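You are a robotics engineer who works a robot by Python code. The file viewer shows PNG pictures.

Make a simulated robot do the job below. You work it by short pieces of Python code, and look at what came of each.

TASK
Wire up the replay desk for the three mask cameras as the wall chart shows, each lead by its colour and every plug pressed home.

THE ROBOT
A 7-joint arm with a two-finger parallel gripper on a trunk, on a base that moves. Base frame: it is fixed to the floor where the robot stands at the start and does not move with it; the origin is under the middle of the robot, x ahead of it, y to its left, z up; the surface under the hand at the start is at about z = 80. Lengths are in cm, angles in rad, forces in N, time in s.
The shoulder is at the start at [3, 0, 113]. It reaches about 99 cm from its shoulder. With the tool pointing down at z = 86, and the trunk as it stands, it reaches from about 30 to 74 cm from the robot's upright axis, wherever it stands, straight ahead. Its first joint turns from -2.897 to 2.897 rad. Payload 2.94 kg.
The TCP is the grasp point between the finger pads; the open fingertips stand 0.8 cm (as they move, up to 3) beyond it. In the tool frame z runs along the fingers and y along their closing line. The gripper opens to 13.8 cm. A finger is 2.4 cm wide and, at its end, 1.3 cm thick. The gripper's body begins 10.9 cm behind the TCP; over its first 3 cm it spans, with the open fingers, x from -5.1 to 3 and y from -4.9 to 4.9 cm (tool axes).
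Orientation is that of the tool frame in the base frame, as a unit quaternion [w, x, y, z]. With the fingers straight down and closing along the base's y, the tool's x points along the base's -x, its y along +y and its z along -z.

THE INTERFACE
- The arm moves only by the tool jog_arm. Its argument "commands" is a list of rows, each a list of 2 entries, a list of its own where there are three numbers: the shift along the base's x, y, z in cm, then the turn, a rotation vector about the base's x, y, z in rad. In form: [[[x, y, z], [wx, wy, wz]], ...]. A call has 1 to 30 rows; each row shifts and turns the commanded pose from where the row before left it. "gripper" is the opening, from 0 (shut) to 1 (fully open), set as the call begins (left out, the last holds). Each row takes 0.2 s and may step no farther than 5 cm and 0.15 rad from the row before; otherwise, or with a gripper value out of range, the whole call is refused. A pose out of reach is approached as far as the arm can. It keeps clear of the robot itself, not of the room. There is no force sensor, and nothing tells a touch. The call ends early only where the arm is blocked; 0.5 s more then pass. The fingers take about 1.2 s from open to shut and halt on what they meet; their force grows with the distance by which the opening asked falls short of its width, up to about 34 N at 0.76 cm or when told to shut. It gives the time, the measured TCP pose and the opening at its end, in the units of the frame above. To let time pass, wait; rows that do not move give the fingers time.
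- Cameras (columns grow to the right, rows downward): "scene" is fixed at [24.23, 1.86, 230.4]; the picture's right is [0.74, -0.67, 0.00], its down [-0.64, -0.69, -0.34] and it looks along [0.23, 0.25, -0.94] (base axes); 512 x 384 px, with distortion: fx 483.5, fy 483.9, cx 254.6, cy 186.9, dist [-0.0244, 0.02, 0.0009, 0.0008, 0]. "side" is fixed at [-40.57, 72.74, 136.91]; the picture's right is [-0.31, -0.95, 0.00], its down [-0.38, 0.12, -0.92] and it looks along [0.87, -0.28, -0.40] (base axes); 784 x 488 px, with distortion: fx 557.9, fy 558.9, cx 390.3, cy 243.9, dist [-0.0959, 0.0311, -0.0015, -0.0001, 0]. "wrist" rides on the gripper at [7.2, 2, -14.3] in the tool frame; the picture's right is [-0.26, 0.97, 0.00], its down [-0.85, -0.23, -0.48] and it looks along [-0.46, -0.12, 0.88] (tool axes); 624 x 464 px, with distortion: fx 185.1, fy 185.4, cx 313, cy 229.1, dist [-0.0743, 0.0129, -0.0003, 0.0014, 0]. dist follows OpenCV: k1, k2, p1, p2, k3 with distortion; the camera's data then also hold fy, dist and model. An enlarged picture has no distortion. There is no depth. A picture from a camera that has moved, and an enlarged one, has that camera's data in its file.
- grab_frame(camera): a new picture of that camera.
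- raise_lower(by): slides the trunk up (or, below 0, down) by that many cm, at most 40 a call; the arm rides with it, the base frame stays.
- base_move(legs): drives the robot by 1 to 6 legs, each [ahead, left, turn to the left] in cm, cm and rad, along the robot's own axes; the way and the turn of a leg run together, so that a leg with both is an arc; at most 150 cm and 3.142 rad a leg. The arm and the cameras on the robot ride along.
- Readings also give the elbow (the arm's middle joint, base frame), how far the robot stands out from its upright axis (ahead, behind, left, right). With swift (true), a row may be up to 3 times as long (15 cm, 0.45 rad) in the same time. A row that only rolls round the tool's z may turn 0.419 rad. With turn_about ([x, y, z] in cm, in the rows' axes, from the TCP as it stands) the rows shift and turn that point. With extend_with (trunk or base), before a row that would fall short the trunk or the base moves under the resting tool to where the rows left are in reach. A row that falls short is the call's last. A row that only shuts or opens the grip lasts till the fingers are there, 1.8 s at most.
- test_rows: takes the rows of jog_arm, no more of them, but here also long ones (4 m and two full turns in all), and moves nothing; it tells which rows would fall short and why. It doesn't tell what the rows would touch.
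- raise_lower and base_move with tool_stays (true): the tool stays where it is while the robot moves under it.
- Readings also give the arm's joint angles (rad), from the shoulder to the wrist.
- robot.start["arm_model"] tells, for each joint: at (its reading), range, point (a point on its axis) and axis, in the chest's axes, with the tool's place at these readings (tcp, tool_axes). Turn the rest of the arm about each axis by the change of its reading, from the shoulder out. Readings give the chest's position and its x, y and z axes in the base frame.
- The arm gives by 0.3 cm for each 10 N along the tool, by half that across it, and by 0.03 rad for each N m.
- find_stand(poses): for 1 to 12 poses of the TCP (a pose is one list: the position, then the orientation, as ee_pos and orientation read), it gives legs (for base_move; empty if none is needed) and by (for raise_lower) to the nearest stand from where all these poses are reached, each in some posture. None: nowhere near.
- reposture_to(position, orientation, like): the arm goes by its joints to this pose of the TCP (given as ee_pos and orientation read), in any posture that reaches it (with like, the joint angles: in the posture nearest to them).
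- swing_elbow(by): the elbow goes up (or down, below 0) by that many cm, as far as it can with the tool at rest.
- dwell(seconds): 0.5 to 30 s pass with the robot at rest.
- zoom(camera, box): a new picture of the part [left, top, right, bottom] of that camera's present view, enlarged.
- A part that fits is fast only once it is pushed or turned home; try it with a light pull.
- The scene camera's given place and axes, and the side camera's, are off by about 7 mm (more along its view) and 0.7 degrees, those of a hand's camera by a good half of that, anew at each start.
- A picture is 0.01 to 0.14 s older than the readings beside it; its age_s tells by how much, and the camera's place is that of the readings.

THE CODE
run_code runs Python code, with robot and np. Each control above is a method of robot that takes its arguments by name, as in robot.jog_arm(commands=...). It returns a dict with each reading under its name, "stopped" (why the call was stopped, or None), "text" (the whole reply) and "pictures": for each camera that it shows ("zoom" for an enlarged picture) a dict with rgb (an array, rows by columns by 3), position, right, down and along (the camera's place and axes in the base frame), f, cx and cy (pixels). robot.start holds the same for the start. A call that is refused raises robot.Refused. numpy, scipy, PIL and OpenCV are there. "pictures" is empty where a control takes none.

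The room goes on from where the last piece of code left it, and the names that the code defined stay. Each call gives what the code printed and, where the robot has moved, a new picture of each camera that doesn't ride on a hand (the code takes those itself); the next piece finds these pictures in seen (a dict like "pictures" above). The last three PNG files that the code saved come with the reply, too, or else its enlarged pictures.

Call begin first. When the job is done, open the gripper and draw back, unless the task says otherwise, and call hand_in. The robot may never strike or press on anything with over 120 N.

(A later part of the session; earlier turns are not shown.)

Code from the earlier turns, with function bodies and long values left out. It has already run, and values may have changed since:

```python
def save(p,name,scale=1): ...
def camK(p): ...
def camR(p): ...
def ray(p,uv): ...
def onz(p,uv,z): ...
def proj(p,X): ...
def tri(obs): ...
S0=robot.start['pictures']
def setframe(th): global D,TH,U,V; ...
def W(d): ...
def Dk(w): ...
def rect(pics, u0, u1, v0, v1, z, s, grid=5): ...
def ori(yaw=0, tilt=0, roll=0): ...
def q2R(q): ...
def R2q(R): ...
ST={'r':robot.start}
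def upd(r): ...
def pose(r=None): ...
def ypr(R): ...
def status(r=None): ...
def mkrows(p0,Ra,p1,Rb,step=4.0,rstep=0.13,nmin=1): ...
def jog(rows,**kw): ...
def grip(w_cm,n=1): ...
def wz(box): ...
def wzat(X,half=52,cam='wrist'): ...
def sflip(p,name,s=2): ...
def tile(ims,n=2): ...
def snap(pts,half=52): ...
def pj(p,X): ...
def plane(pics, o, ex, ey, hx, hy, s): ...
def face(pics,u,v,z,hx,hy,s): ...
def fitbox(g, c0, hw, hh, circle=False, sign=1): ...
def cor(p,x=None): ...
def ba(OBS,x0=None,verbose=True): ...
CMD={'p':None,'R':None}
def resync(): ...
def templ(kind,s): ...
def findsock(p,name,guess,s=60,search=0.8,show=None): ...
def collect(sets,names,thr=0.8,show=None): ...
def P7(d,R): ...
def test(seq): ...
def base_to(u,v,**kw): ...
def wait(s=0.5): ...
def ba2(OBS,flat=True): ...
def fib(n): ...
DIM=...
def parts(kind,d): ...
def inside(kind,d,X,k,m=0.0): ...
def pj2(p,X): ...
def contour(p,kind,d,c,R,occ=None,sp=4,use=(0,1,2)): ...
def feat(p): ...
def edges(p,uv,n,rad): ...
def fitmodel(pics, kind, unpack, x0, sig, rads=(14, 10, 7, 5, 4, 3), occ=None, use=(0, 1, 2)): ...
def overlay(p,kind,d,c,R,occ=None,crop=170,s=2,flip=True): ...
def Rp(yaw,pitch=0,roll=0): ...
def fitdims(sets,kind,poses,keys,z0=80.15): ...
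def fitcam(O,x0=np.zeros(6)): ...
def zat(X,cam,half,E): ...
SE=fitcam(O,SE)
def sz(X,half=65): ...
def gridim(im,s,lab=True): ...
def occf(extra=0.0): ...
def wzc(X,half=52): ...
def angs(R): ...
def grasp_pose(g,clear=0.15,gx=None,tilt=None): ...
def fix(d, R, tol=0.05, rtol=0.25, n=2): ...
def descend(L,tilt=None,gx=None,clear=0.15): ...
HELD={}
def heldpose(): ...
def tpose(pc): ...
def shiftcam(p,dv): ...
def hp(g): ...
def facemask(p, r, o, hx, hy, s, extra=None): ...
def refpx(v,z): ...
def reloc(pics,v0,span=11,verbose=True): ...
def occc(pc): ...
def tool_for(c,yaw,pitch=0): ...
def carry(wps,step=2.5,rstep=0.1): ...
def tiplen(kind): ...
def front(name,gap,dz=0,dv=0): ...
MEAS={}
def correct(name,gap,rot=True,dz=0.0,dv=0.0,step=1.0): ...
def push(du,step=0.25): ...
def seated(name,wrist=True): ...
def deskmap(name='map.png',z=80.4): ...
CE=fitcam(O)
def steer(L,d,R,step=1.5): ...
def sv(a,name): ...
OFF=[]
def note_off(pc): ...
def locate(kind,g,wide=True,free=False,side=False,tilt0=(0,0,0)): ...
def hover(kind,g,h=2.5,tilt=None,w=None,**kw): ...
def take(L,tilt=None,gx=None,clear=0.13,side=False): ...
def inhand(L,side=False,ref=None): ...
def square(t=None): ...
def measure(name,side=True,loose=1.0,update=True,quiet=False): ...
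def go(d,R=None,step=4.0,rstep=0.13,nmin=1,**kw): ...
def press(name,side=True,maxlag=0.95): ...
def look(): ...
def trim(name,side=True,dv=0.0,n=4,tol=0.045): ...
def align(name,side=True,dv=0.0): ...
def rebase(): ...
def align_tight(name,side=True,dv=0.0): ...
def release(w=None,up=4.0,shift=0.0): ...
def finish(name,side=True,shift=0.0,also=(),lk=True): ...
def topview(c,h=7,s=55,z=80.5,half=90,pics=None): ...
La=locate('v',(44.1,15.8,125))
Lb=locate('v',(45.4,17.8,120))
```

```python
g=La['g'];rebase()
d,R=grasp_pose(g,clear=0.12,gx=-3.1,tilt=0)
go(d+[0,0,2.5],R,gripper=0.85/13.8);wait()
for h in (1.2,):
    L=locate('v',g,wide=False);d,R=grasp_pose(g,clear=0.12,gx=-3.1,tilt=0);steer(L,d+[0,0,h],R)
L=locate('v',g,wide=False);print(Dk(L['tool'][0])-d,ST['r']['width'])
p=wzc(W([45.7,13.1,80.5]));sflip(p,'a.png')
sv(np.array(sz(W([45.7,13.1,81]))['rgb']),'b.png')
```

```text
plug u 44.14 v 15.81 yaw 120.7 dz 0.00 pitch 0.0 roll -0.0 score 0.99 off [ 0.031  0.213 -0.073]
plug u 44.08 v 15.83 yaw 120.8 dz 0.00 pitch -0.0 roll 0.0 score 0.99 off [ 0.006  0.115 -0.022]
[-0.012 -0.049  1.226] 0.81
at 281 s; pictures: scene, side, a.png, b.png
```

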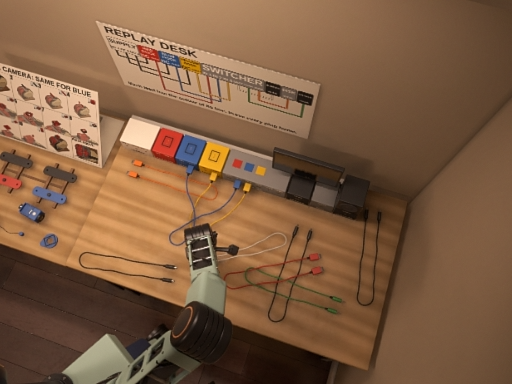

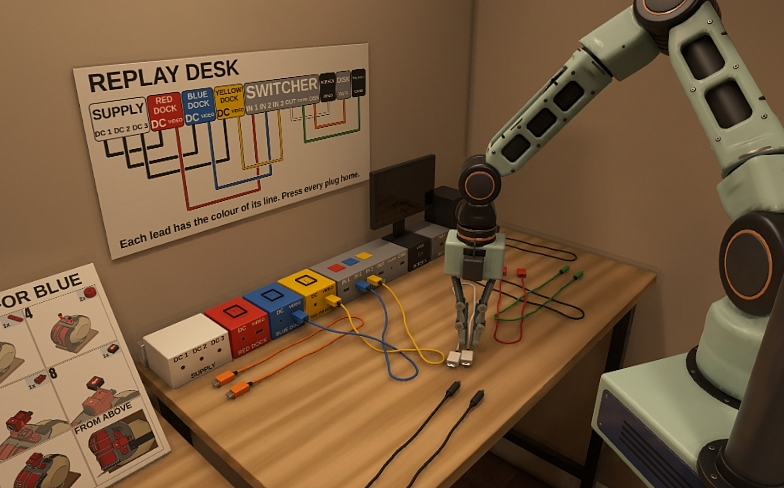

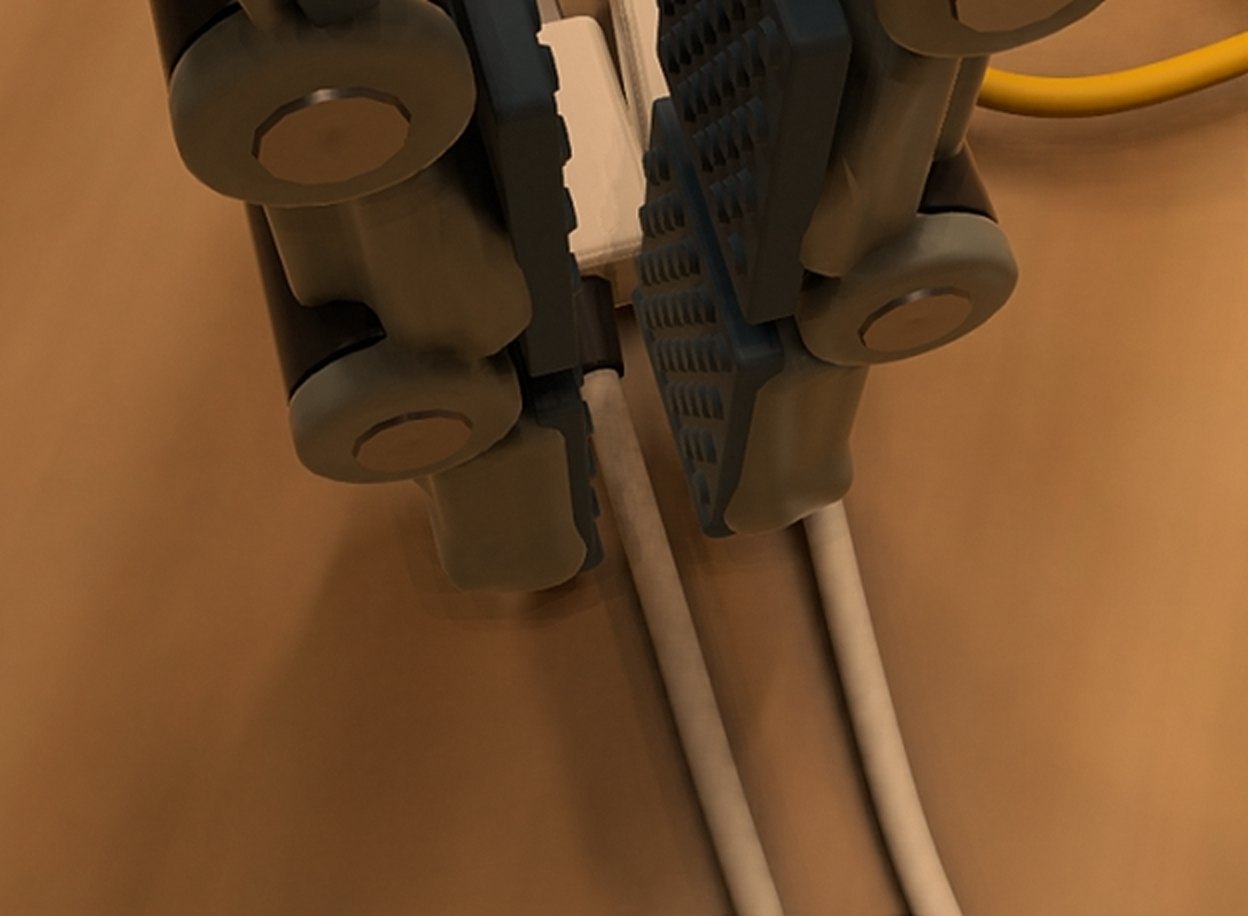

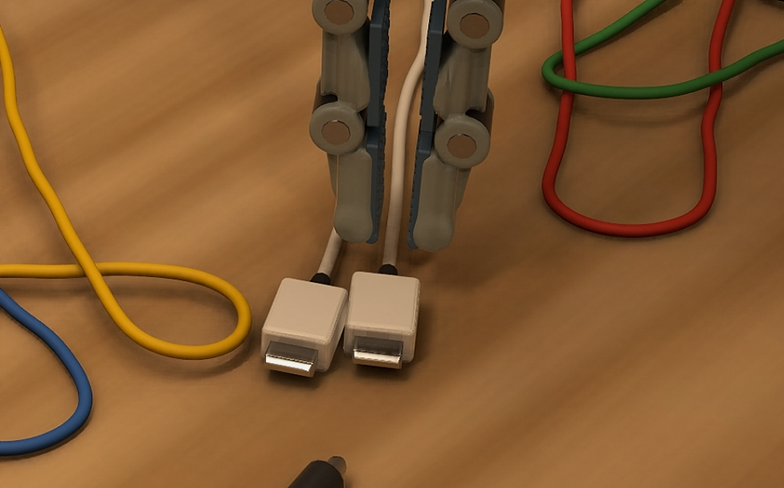

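```python
steer(L,d+[0,0,0.05],R,step=0.4);print(ST['e'])
i0=np.array(sz(W([45.7,13.1,81]))['rgb'])
grip(0);wait();print(ST['r']['width'])
c=Dk(CMD['p']);go(c+[-3.0,-1.2,0.25],ori(g[2]+14,0),step=0.6,rstep=0.04);go(Dk(CMD['p'])-[0,0,0.2]);wait()
i1=np.array(sz(W([44,13.1,81]))['rgb'])
grip(1.4);go(Dk(CMD['p'])+[0,0,3],step=1);go([43,13,91],ori(128,5),gripper=5/13.8);wait();OFF.clear()
sv(tile([i0,i1],2),'b.png');sv(topview([44,15],h=8),'a.png')
```

```text
[ 0.167 -0.079 -0.098]
0.59
at 289 s; pictures: scene, side, b.png, a.png
```

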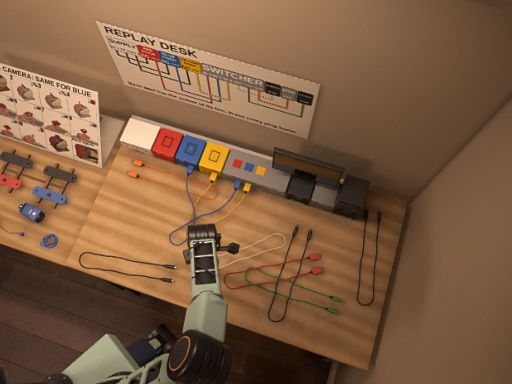

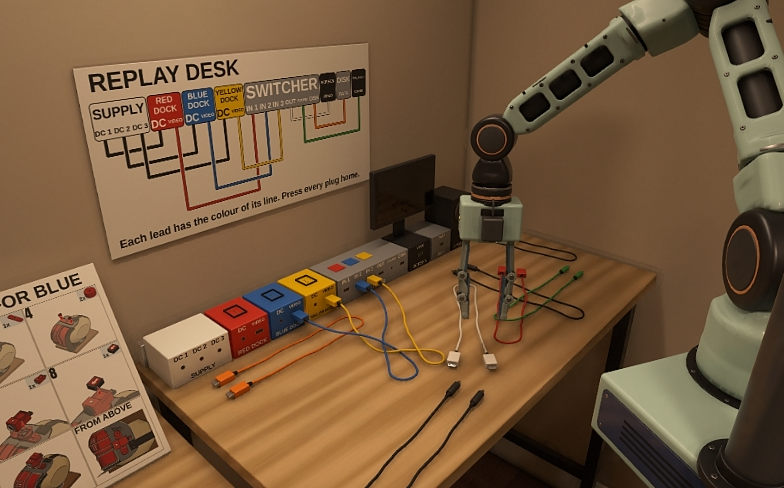

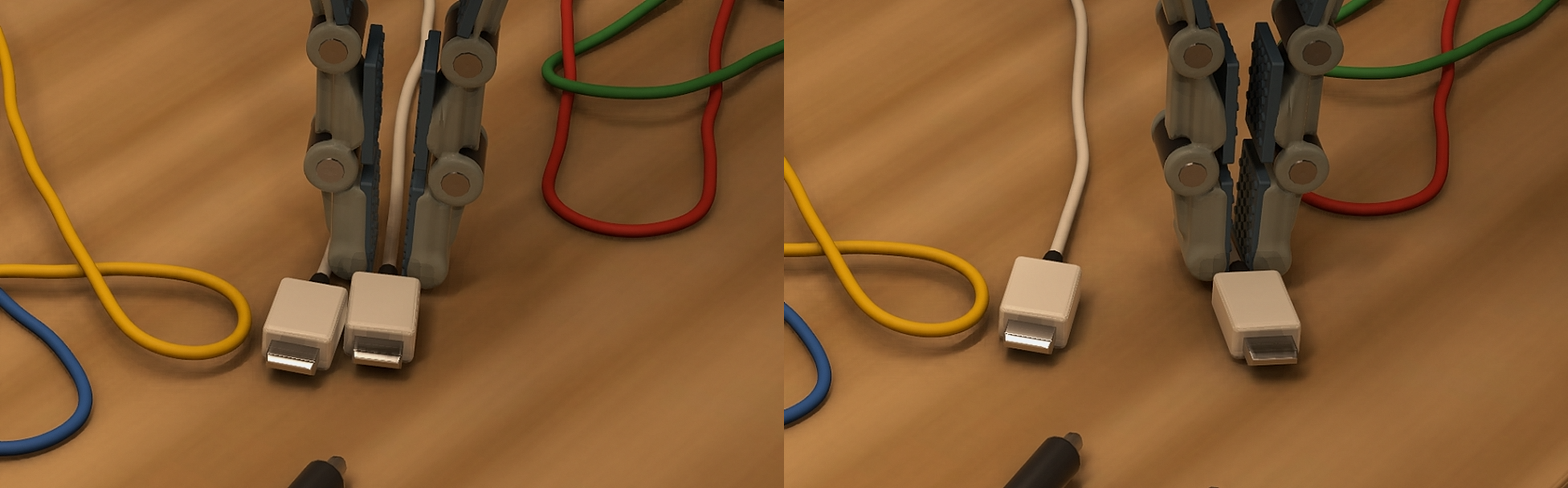

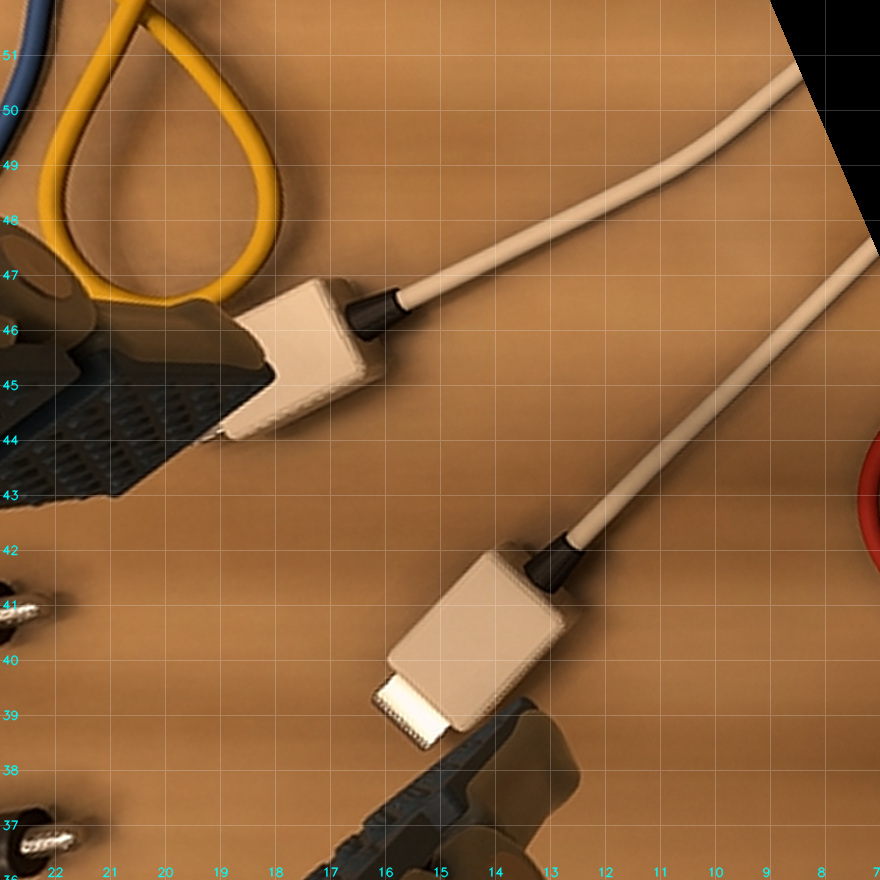

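```python
def pinch_shift(kind,g,delta,dyaw,w=1.0,gx=-3.15,after=1.5):
    d,R=grasp_pose(g,clear=0.14,gx=gx,tilt=0)
    go(np.r_[d[:2],max(88,Dk(CMD['p'])[2])],R);go(d+[0,0,3],R,gripper=3.5/13.8);wait();OFF.clear()
    L=locate(kind,g);g=L['g'];d,R=grasp_pose(g,clear=0.14,gx=gx,tilt=0)
    steer(L,d+[0,0,1.4],R);L=locate(kind,g,wide=False);grip(w)
    steer(L,d,R,step=0.5);grip(0);wait();print('pinch',ST['r']['width'])
    c=Dk(CMD['p']);go(c+[delta[0],delta[1],0.25],ori(g[2]+dyaw,0),step=0.7,rstep=0.05);go(Dk(CMD['p'])-[0,0,0.2]);wait()
    grip(after);go(Dk(CMD['p'])+[0,0,3],step=1)
    f=lambda y:np.array([np.cos(np.radians(y)),np.sin(np.radians(y))])
    q=np.array(g[:2])+f(g[2])*gx+np.array(delta)-f(g[2]+dyaw)*gx
    return (q[0],q[1],g[2]+dyaw)
g2=pinch_shift('v',(45.55,17.65,114),(-1.0,-1.0),5)
print(g2)
L=hover('v',g2,w=2.7);sv(L['im'],'b.png');sv(topview([44,16],h=7),'a.png')
```

```text
plug u 45.56 v 17.66 yaw 116.5 dz 0.01 pitch -0.2 roll 0.3 score 0.83 off [0.258 0.258 0.011]
plug u 45.57 v 17.66 yaw 116.5 dz 0.01 pitch 0.1 roll 0.3 score 0.94 off [0.208 0.136 0.141]
pinch 0.56
(np.float64(44.3184102196761), np.float64(16.52239771508617), np.float64(121.52524858479273))
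plug u 44.28 v 16.60 yaw 120.1 dz 0.00 pitch -0.3 roll 0.1 score 0.79 off [ 0.205  0.202 -0.109]
at 302 s; pictures: scene, side, b.png, a.png
```

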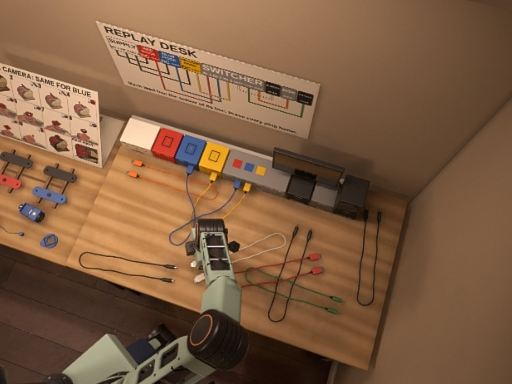

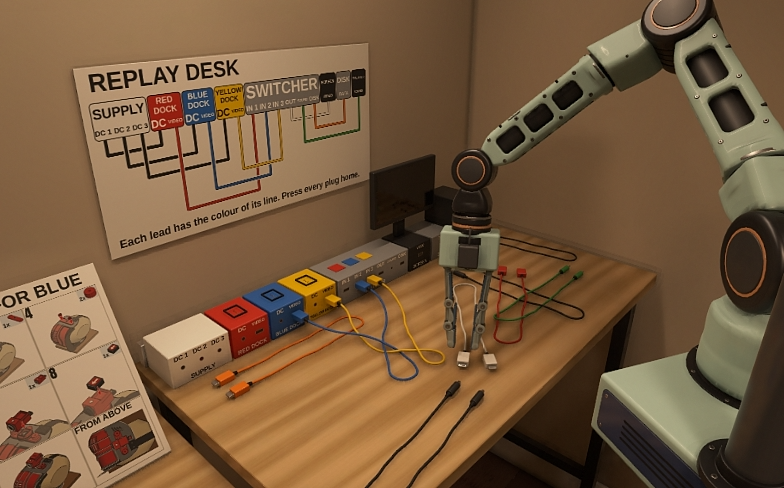

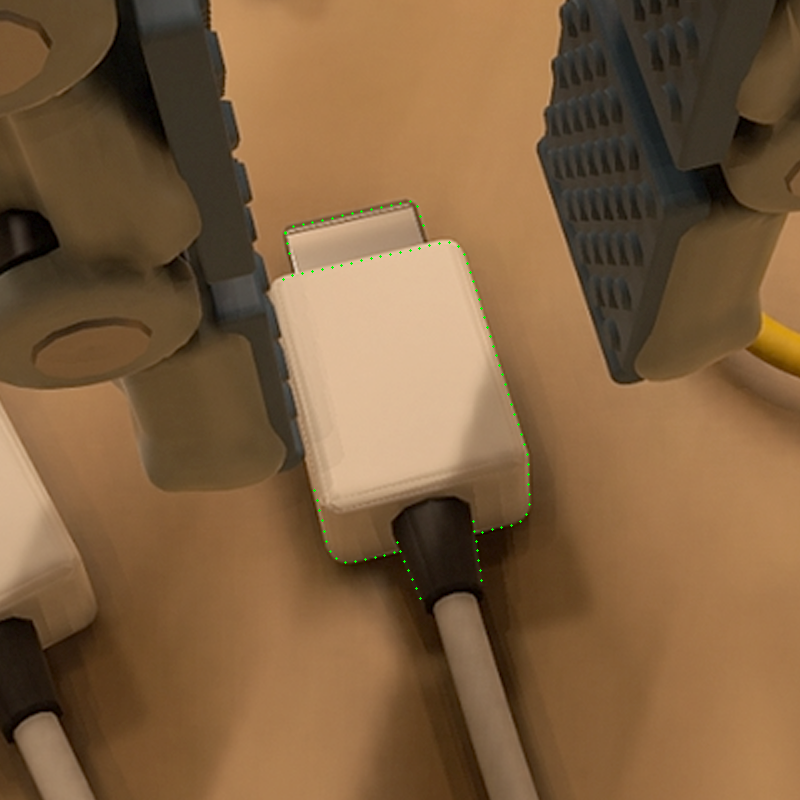

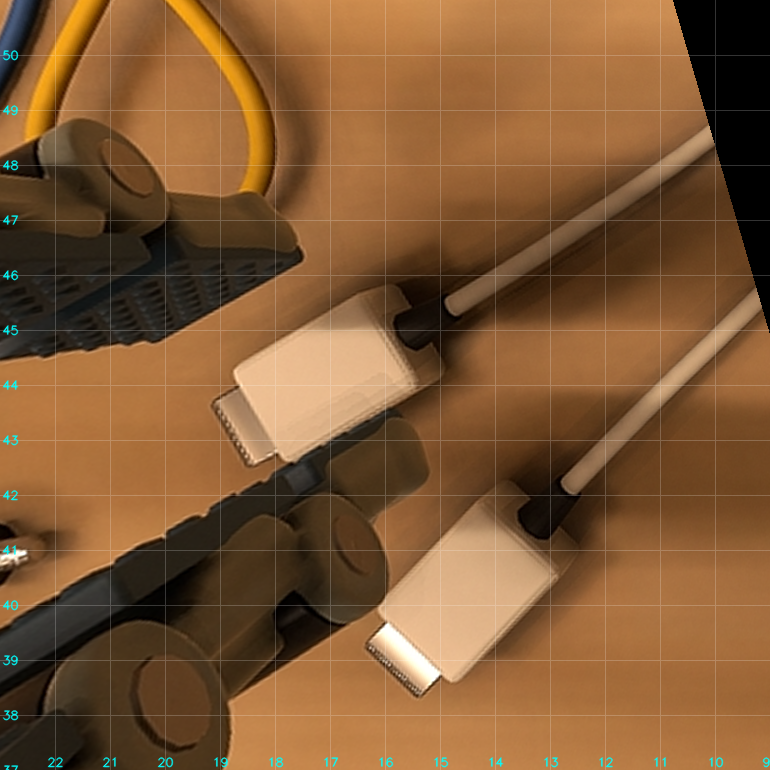

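```python
def pick(L,**kw):
    assert L['score']>0.6
    im=take(L,**kw);t=ypr(tpose(HELD['pic'])[1])[1]
    a=square();sv(im,'b.png');print('pitch in jaws %.1f, tool tilt %.1f'%(a,t))
    if abs(a-t)<1.5 and not L['free']: square(t)
    w=ST['r']['width'];assert abs(w-DIM[L['kind']]['W'])<0.15,w
    assert abs(HELD['c'][2]-2.8)<0.25 and abs(HELD['c'][1])<0.15,HELD['c']
    rebase()
pick(L)
carry([(48,19,86,105),(56,20,89,70),(63,15,91,30),(65,8,89,0),front('OUT',3.3,1.5),front('OUT',2.6)]);wait()
align_tight('OUT',dv=-0.015);sv(MEAS['im'],'a.png');status()
```

```text
plug u 44.26 v 16.50 yaw 120.5 dz 0.01 pitch -0.6 roll 0.4 score 0.83 off [ 0.213  0.202 -0.123]
plug u 44.25 v 16.52 yaw 120.6 dz 0.02 pitch -0.6 roll 0.6 score 0.86 off [ 0.274  0.182 -0.029]
in hand [-0.485  0.033  2.786] world [44.192 16.531 80.657] ypr [120.565  -0.684   0.461] tool [120.549  11.967  -0.118] [  0.53 109.  ] w 2.0
in hand [-0.511  0.031  2.788] world [44.141 16.66  83.256] ypr [120.685  -0.606   0.407] tool [120.633  12.032  -0.065] [  0.24 109.  ] w 2.0
pitch in jaws 12.6, tool tilt 12.0
OUT tip [-2.533 -0.064  0.1  ] ypr [0.4 0.5 0.2] slip [-0.01  0.01 -0.02] [-0.  -0.3  0.5] n 27 [  0.44 128.  ] off [ 0.07 -0.09  0.09]
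OUT tip [-1.923 -0.09  -0.06 ] ypr [-0.1  0.2  0. ] slip [ 0.01  0.   -0.01] [-0.  -0.5  0.4] n 26 [  0.4 132. ] off [ 0.03 -0.16  0.03]
OUT tip [-1.818 -0.056  0.024] ypr [-0.1  0.1  0.1] slip [ 0.    0.   -0.01] [-0.  -0.4  0.4] n 27 [  0.35 127.  ] off [ 0.08 -0.17  0.09]
OUT tip [-0.866  0.014  0.007] ypr [-0.2  0.1  0.1] slip [ 0.01  0.   -0.01] [-0.  -0.4  0.3] n 27 [  0.34 132.  ] off [ 0.11 -0.1   0.08]
OUT tip [-0.278  0.036  0.025] ypr [-0.1  0.3  0.1] slip [ 0.01  0.   -0.01] [-0.  -0.4  0.3] n 21 [  0.34 131.  ] off [ 0.12 -0.06  0.1 ]
OUT tip [-0.234 -0.06   0.015] ypr [-0.2  0.3  0. ] slip [ 0.01  0.   -0.01] [-0.  -0.4  0.3] n 21 [  0.31 131.  ] off [ 0.11 -0.12  0.11]
t=320.0 desk [69.875  6.145 86.09 ] yaw/tilt/roll [-0.62 11.72 -0.02] w 2.04 q [-0.147, 1.018, 0.302, 1.176, -0.3, 0.784, -0.024] elbow [ 33.   8. 129.]
at 320 s; pictures: scene, side, b.png, a.png
```

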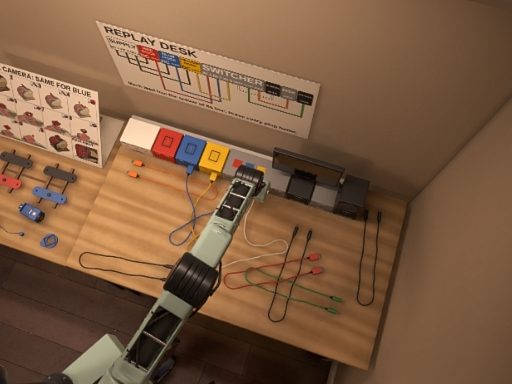

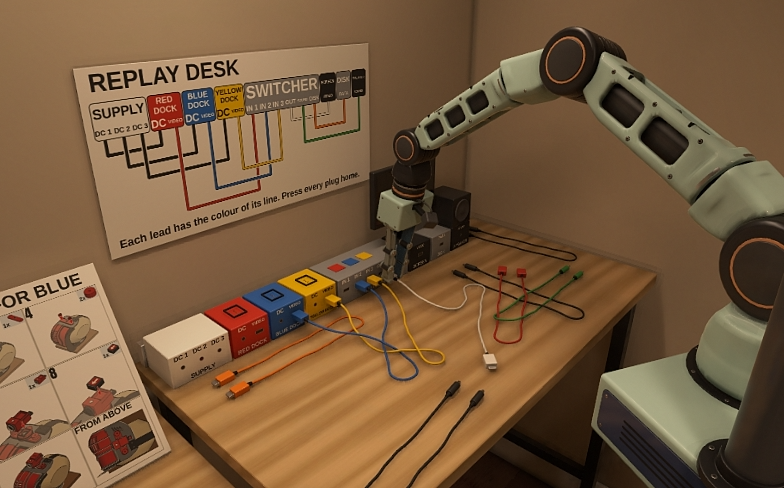

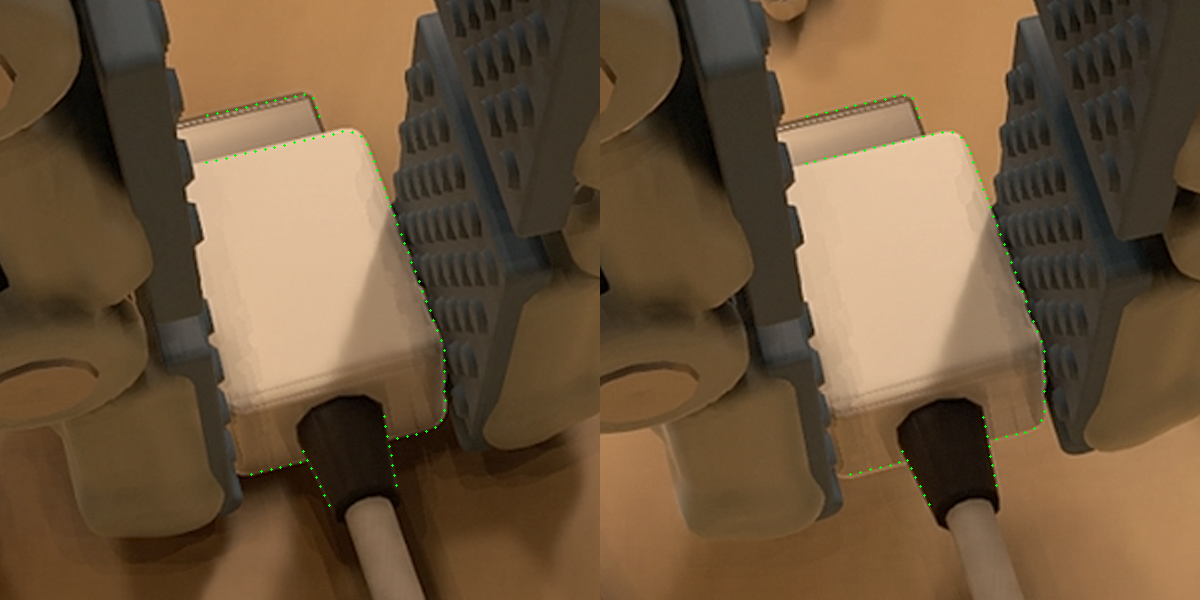

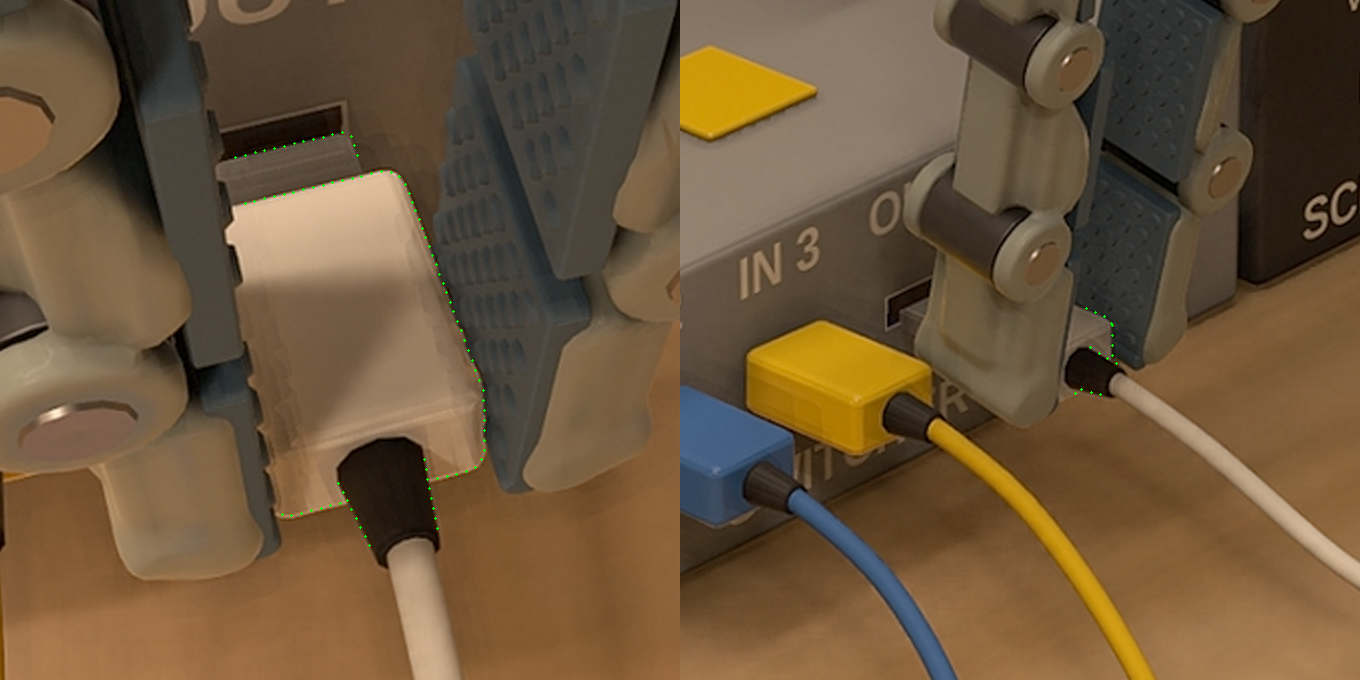

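```python
finish('OUT',shift=-0.14,also=('IN3',))
```

```text
OUT tip [ 0.153 -0.02   0.066] ypr [-0.2  0.2  0.1] slip [ 0.    0.   -0.01] [-0.  -0.5  0.2] n 24 [  0.38 111.  ] off [-0.03 -0.08  0.17]
OUT tip [ 0.286 -0.022  0.062] ypr [-0.3 -0.   0. ] slip [-0.  0. -0.] [-0.  -0.4  0.2] n 25 [  0.37 110.  ] off [-0.24 -0.08  0.18]
OUT tip [ 0.389 -0.021  0.064] ypr [-0.2 -0.4  0.1] slip [ 0.  0. -0.] [-0.  -0.4  0.2] n 26 [  0.4 113. ] off [-0.47 -0.08  0.2 ]
OUT tip [ 0.837 -0.017  0.063] ypr [-0.4 -0.3 -0. ] slip [ 0.    0.   -0.01] [-0.  -0.5  0.2] n 27 [  0.45 112.  ] off [-0.38 -0.06  0.2 ]
OUT tip [ 0.84  -0.019  0.056] ypr [-0.3 -0.3  0. ] slip [ 0.    0.   -0.01] [-0.  -0.5  0.1] n 27 [  0.42 112.  ] off [-0.48 -0.07  0.2 ]
OUT tip [ 0.84  -0.018  0.065] ypr [-0.4  0.7 -0. ] slip [ 0.    0.   -0.01] [-0.  -0.5  0.1] n 27 [  0.44 113.  ] off [ 0.18 -0.06  0.15]
depth 0.840, under light pull 0.840 (lag -0.07) True
opened 2.27 1.1999999999999886
OUT body offset from home (u,v,z) [0.016 0.001 0.005] ypr [-0.   0.6  0.6] [  0.47 156.  ]
IN3 body offset from home (u,v,z) [ 0.05   0.031 -0.028] ypr [-0.5 -1.2  2.4] [  0.46 131.  ]
at 337 s; pictures: scene, side, a.png, map.png
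```

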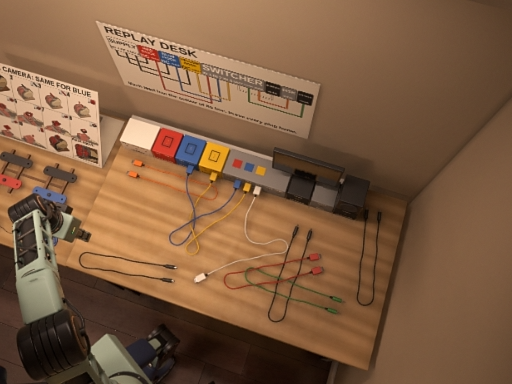

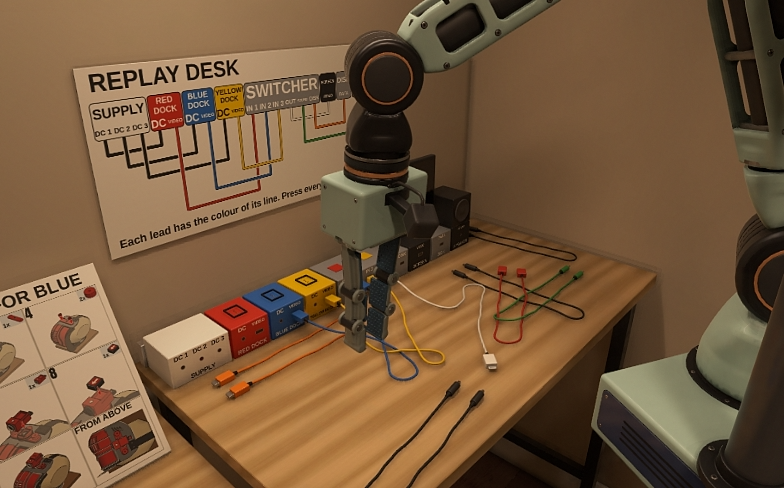

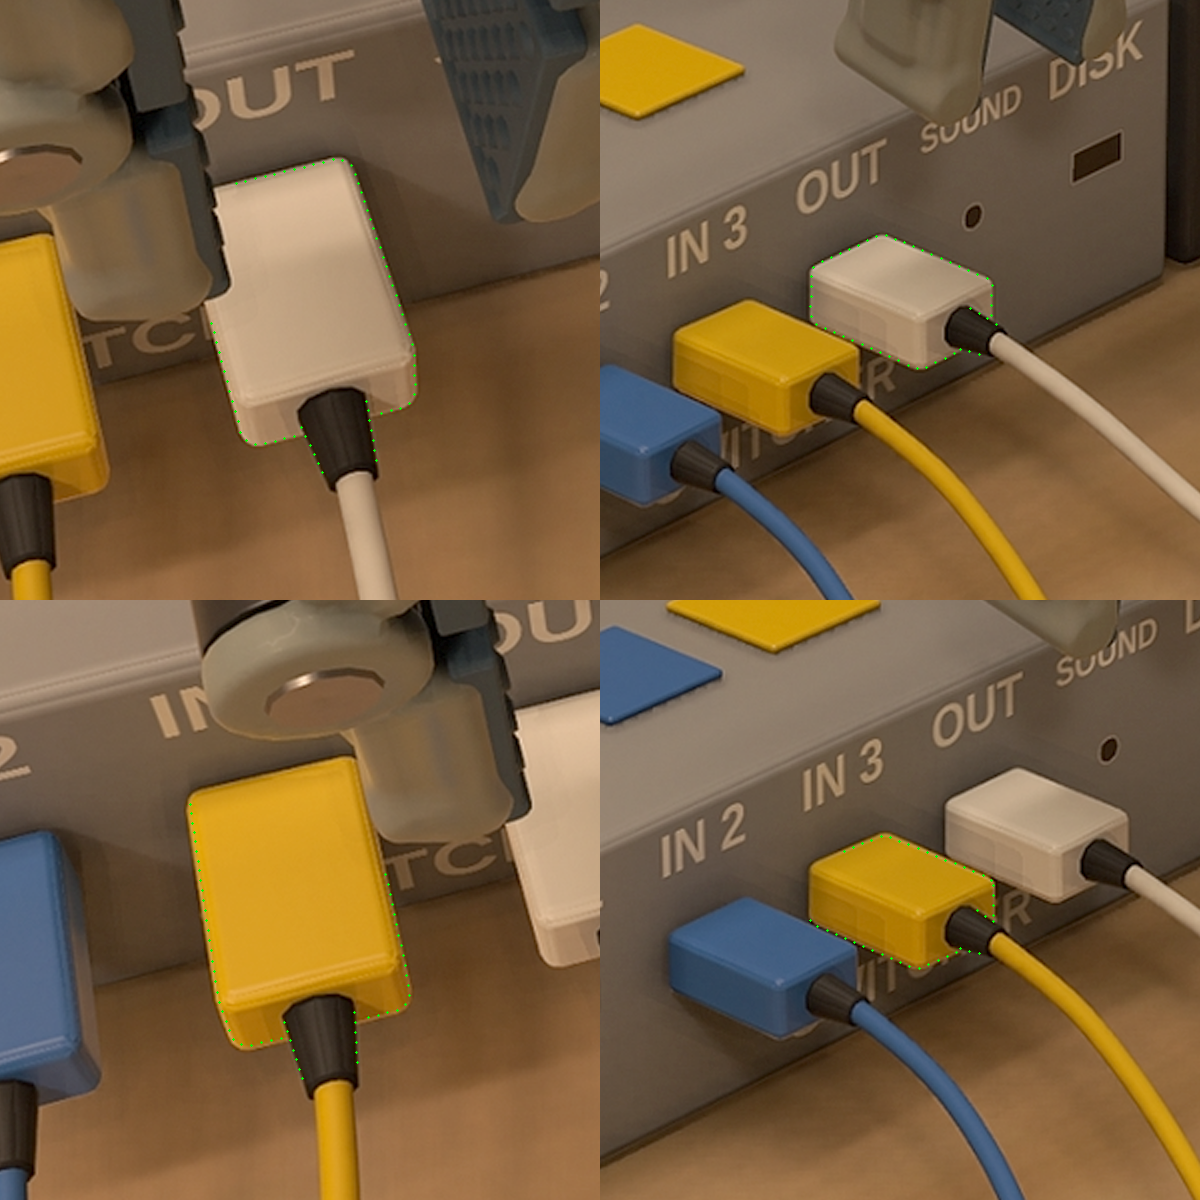

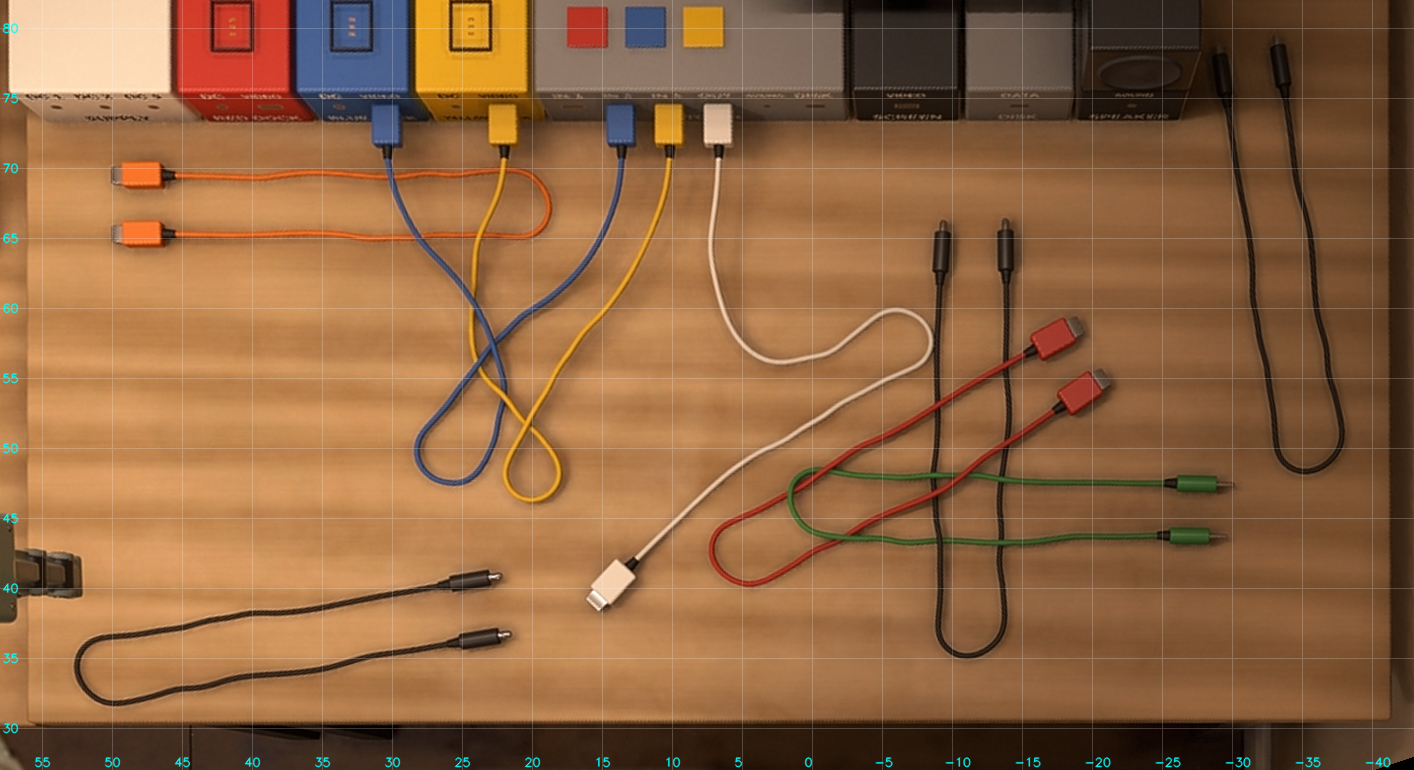

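```python
go([46,25,98],ori(70,8))
L=hover('v',(40.45,14.3,136));pick(L);status()
carry([(42,16,86,120),(50,16,91,70),(58,9,94,20),(64,-2,92,-10),(65,-6.9,89,0),front('SCR',2.5,1.8),front('SCR',1.6)]);wait()
align('SCR');sv(MEAS['im'],'a.png');status()
```

```text
plug u 40.54 v 14.01 yaw 136.2 dz 0.00 pitch -0.3 roll 0.2 score 0.82 off [ 0.039 -0.093 -0.129]
plug u 40.58 v 13.98 yaw 136.3 dz 0.01 pitch -0.6 roll 0.4 score 0.84 off [-0.027 -0.03  -0.001]
plug u 40.55 v 14.05 yaw 136.2 dz 0.02 pitch -0.8 roll 0.7 score 0.86 off [-0.002 -0.036 -0.098]
in hand [-0.397  0.032  2.758] world [40.555 13.981 80.651] ypr [135.716  -0.898   0.593] tool [135.917  11.779   0.037] [  0.59 112.  ] w 2.0
in hand [-0.42   0.031  2.765] world [40.497 14.032 83.177] ypr [135.608  -0.944   0.579] tool [135.93   11.792   0.099] [  0.19 111.  ] w 2.0
pitch in jaws 12.7, tool tilt 11.8
t=348.7 desk [41.35  13.242 85.82 ] yaw/tilt/roll [135.85  11.92   0.07] w 2.0 q [0.344, 0.764, 0.792, 2.019, -0.571, 0.808, -2.089] elbow [ 22.  -0. 137.]
SCR tip [-1.396 -0.081  0.122] ypr [0.1 0.8 0.2] slip [ 0.    0.   -0.02] [ 0.  -0.2  0.2] n 46 [  0.35 129.  ] off [ 0.18 -0.09  0.1 ]
SCR tip [-0.729  0.001 -0.084] ypr [ 0.1 -0.1 -0.1] slip [ 0.01  0.   -0.01] [-0.  -0.3  0.2] n 47 [  0.39 131.  ] off [ 0.15 -0.09  0.03]
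SCR tip [-0.267 -0.05  -0.054] ypr [ 0.   0.  -0.2] slip [ 0.01  0.   -0.01] [-0.  -0.3  0.2] n 40 [  0.4 131. ] off [ 0.17 -0.13  0.  ]
SCR tip [-0.167 -0.017 -0.067] ypr [-0.   0.  -0.2] slip [ 0.01  0.   -0.01] [-0.  -0.3  0.1] n 42 [  0.4 125. ] off [ 0.22 -0.12 -0.04]
SCR tip [-0.166 -0.02  -0.068] ypr [-0.   0.  -0.2] slip [ 0.    0.   -0.01] [-0.  -0.3  0.1] n 43 [  0.42 124.  ] off [ 0.17 -0.13 -0.07]
SCR tip [-0.16  -0.026  0.028] ypr [-0.   0.  -0.2] slip [ 0.    0.   -0.01] [-0.  -0.3  0.1] n 41 [  0.42 119.  ] off [ 0.13 -0.13 -0.01]
t=361.6 desk [69.941 -7.024 86.25 ] yaw/tilt/roll [-0.19 11.32 -0.2 ] w 2.0 q [-0.037, 1.143, 0.194, 0.89, -0.126, 0.934, -0.339] elbow [ 33.   4. 125.]
at 362 s; pictures: scene, side, b.png, a.png
```

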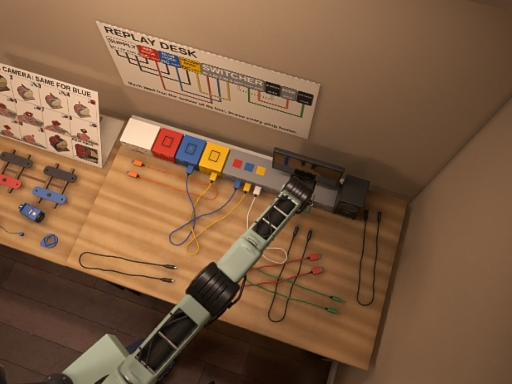

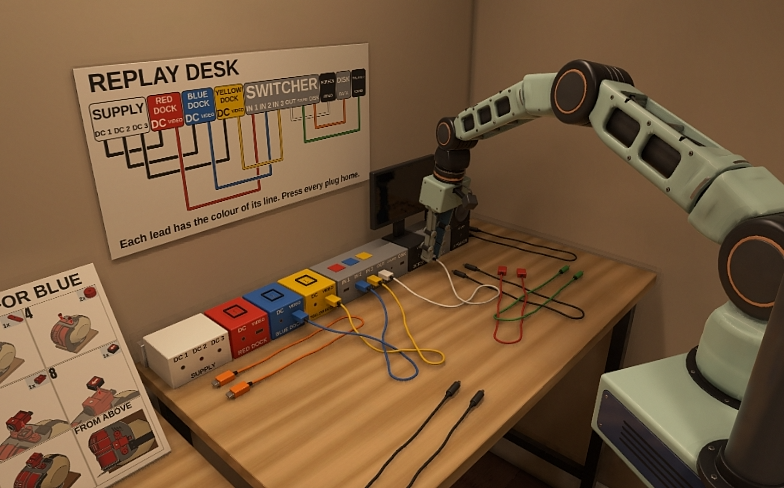

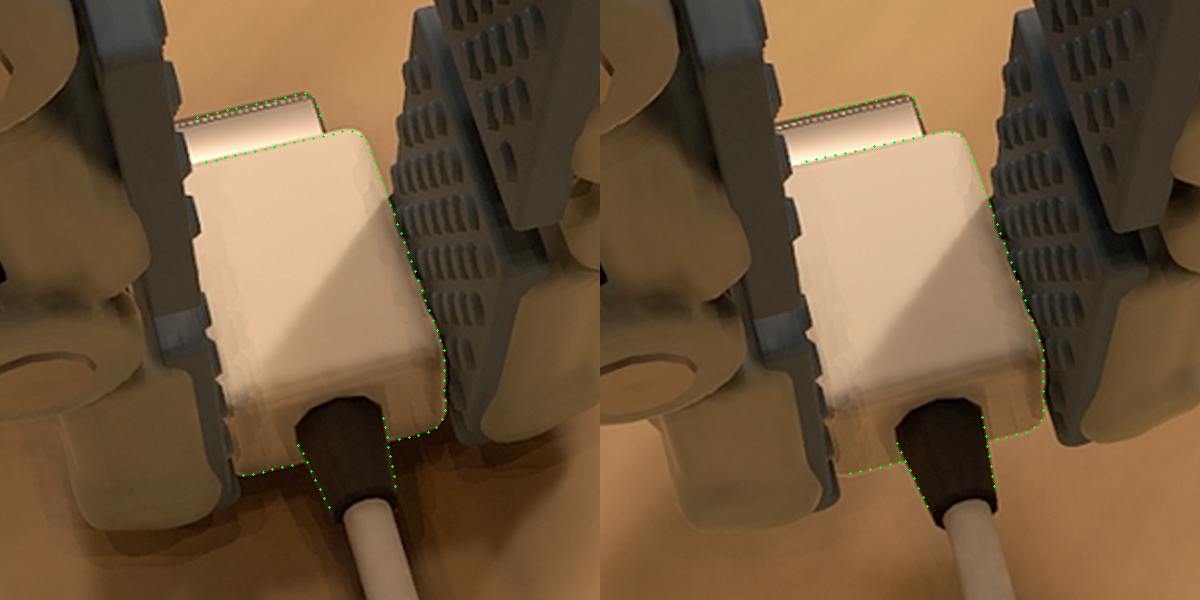

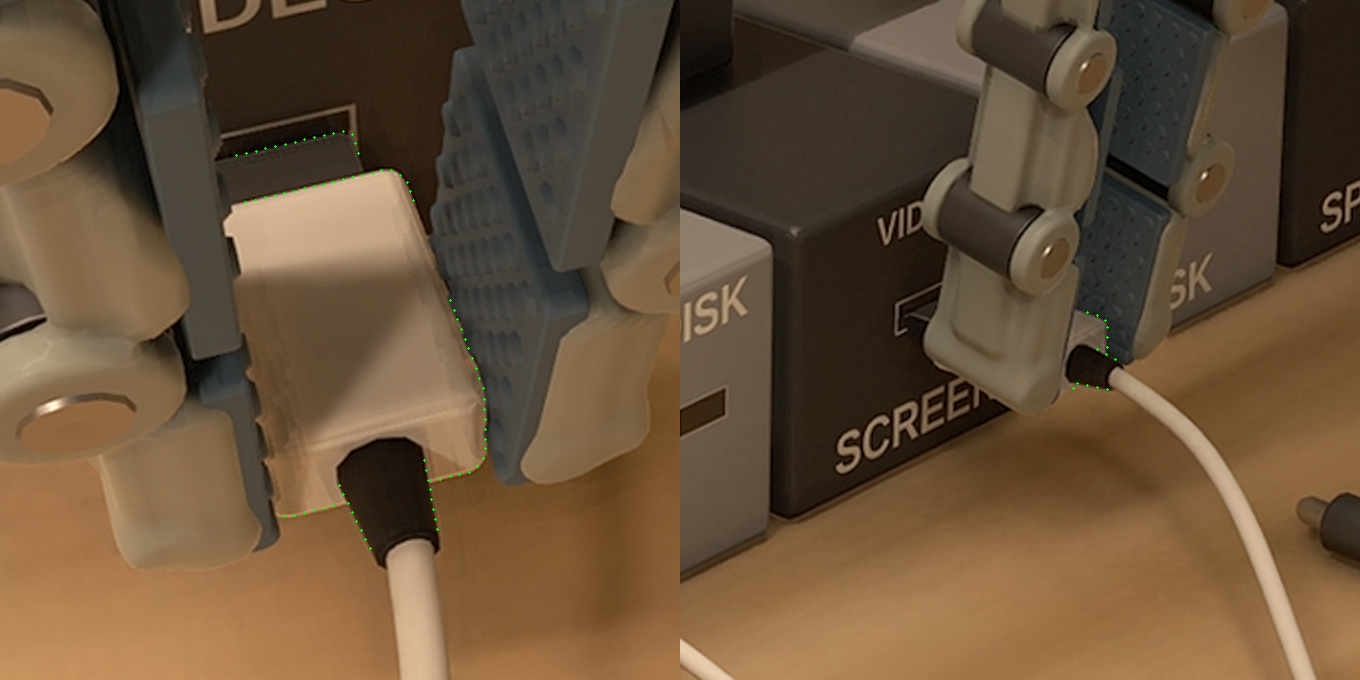

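```python
a=cor(S0['side'],SE);b=cor(S0['scene'],CE)
X,e=tri([(a,(374.5,229.5)),(b,(272.5,168))]);print('monitor low left front',Dk(X),e)
X2,e=tri([(a,(373,172.5)),(b,(273.5,150.5))]);print('monitor top left front',Dk(X2),e)
X3,e=tri([(a,(451,197.5)),(b,(338,199.5))]);print('speaker top left front',Dk(X3),e)
p,R=pose();print('body front',Dk(p+R@[-5.1,0,-10.9]))
if min(Dk(X)[0],Dk(X2)[0])-Dk(p+R@[-5.1,0,-10.9])[0]>2.2: finish('SCR')
```

```text
monitor low left front [78.061  3.364 91.176] [array([0.5, 0.2]), array([-0.1, -0.4])]
monitor top left front [ 78.173   3.532 103.983] [array([0.6, 0.2]), array([-0.1, -0.4])]
speaker top left front [ 73.647 -18.39   94.027] [array([1.1, 0.4]), array([-0.2, -0.9])]
body front [72.802 -6.993 97.939]
SCR tip [0.138 0.028 0.085] ypr [ 0.  -0.2 -0.1] slip [ 0.    0.01 -0.01] [-0.  -0.4  0.2] n 44 [  0.32 115.  ] off [-0.02 -0.08  0.06]
SCR tip [0.304 0.016 0.09 ] ypr [-0.1 -0.6  0. ] slip [ 0.  0. -0.] [-0.  -0.4  0.1] n 44 [  0.4 107. ] off [-0.18 -0.1   0.09]
SCR tip [0.428 0.007 0.089] ypr [-0.  -0.8  0.1] slip [ 0.    0.   -0.01] [-0.  -0.5  0.1] n 45 [  0.39 102.  ] off [-0.4  -0.11  0.1 ]
SCR tip [ 0.822 -0.003  0.079] ypr [-0.2 -0.7  0. ] slip [0. 0. 0.] [-0.  -0.4  0.1] n 45 [  0.48 101.  ] off [-0.36 -0.11  0.08]
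SCR tip [ 0.821 -0.002  0.081] ypr [-0.2 -0.8  0. ] slip [ 0.  0. -0.] [-0.  -0.5  0.1] n 45 [  0.48 101.  ] off [-0.47 -0.11  0.09]
SCR tip [ 0.823 -0.003  0.089] ypr [-0.3 -0.  -0.1] slip [ 0.  0. -0.] [-0.  -0.4  0.1] n 44 [  0.46 101.  ] off [ 0.22 -0.1   0.05]
depth 0.821, under light pull 0.823 (lag -0.09) True
opened 2.39 0.8000000000000114
SCR body offset from home (u,v,z) [0.011 0.004 0.044] ypr [-0.1 -0.   0.6] [  0.46 146.  ]
at 378 s; pictures: scene, side, a.png, map.png
```

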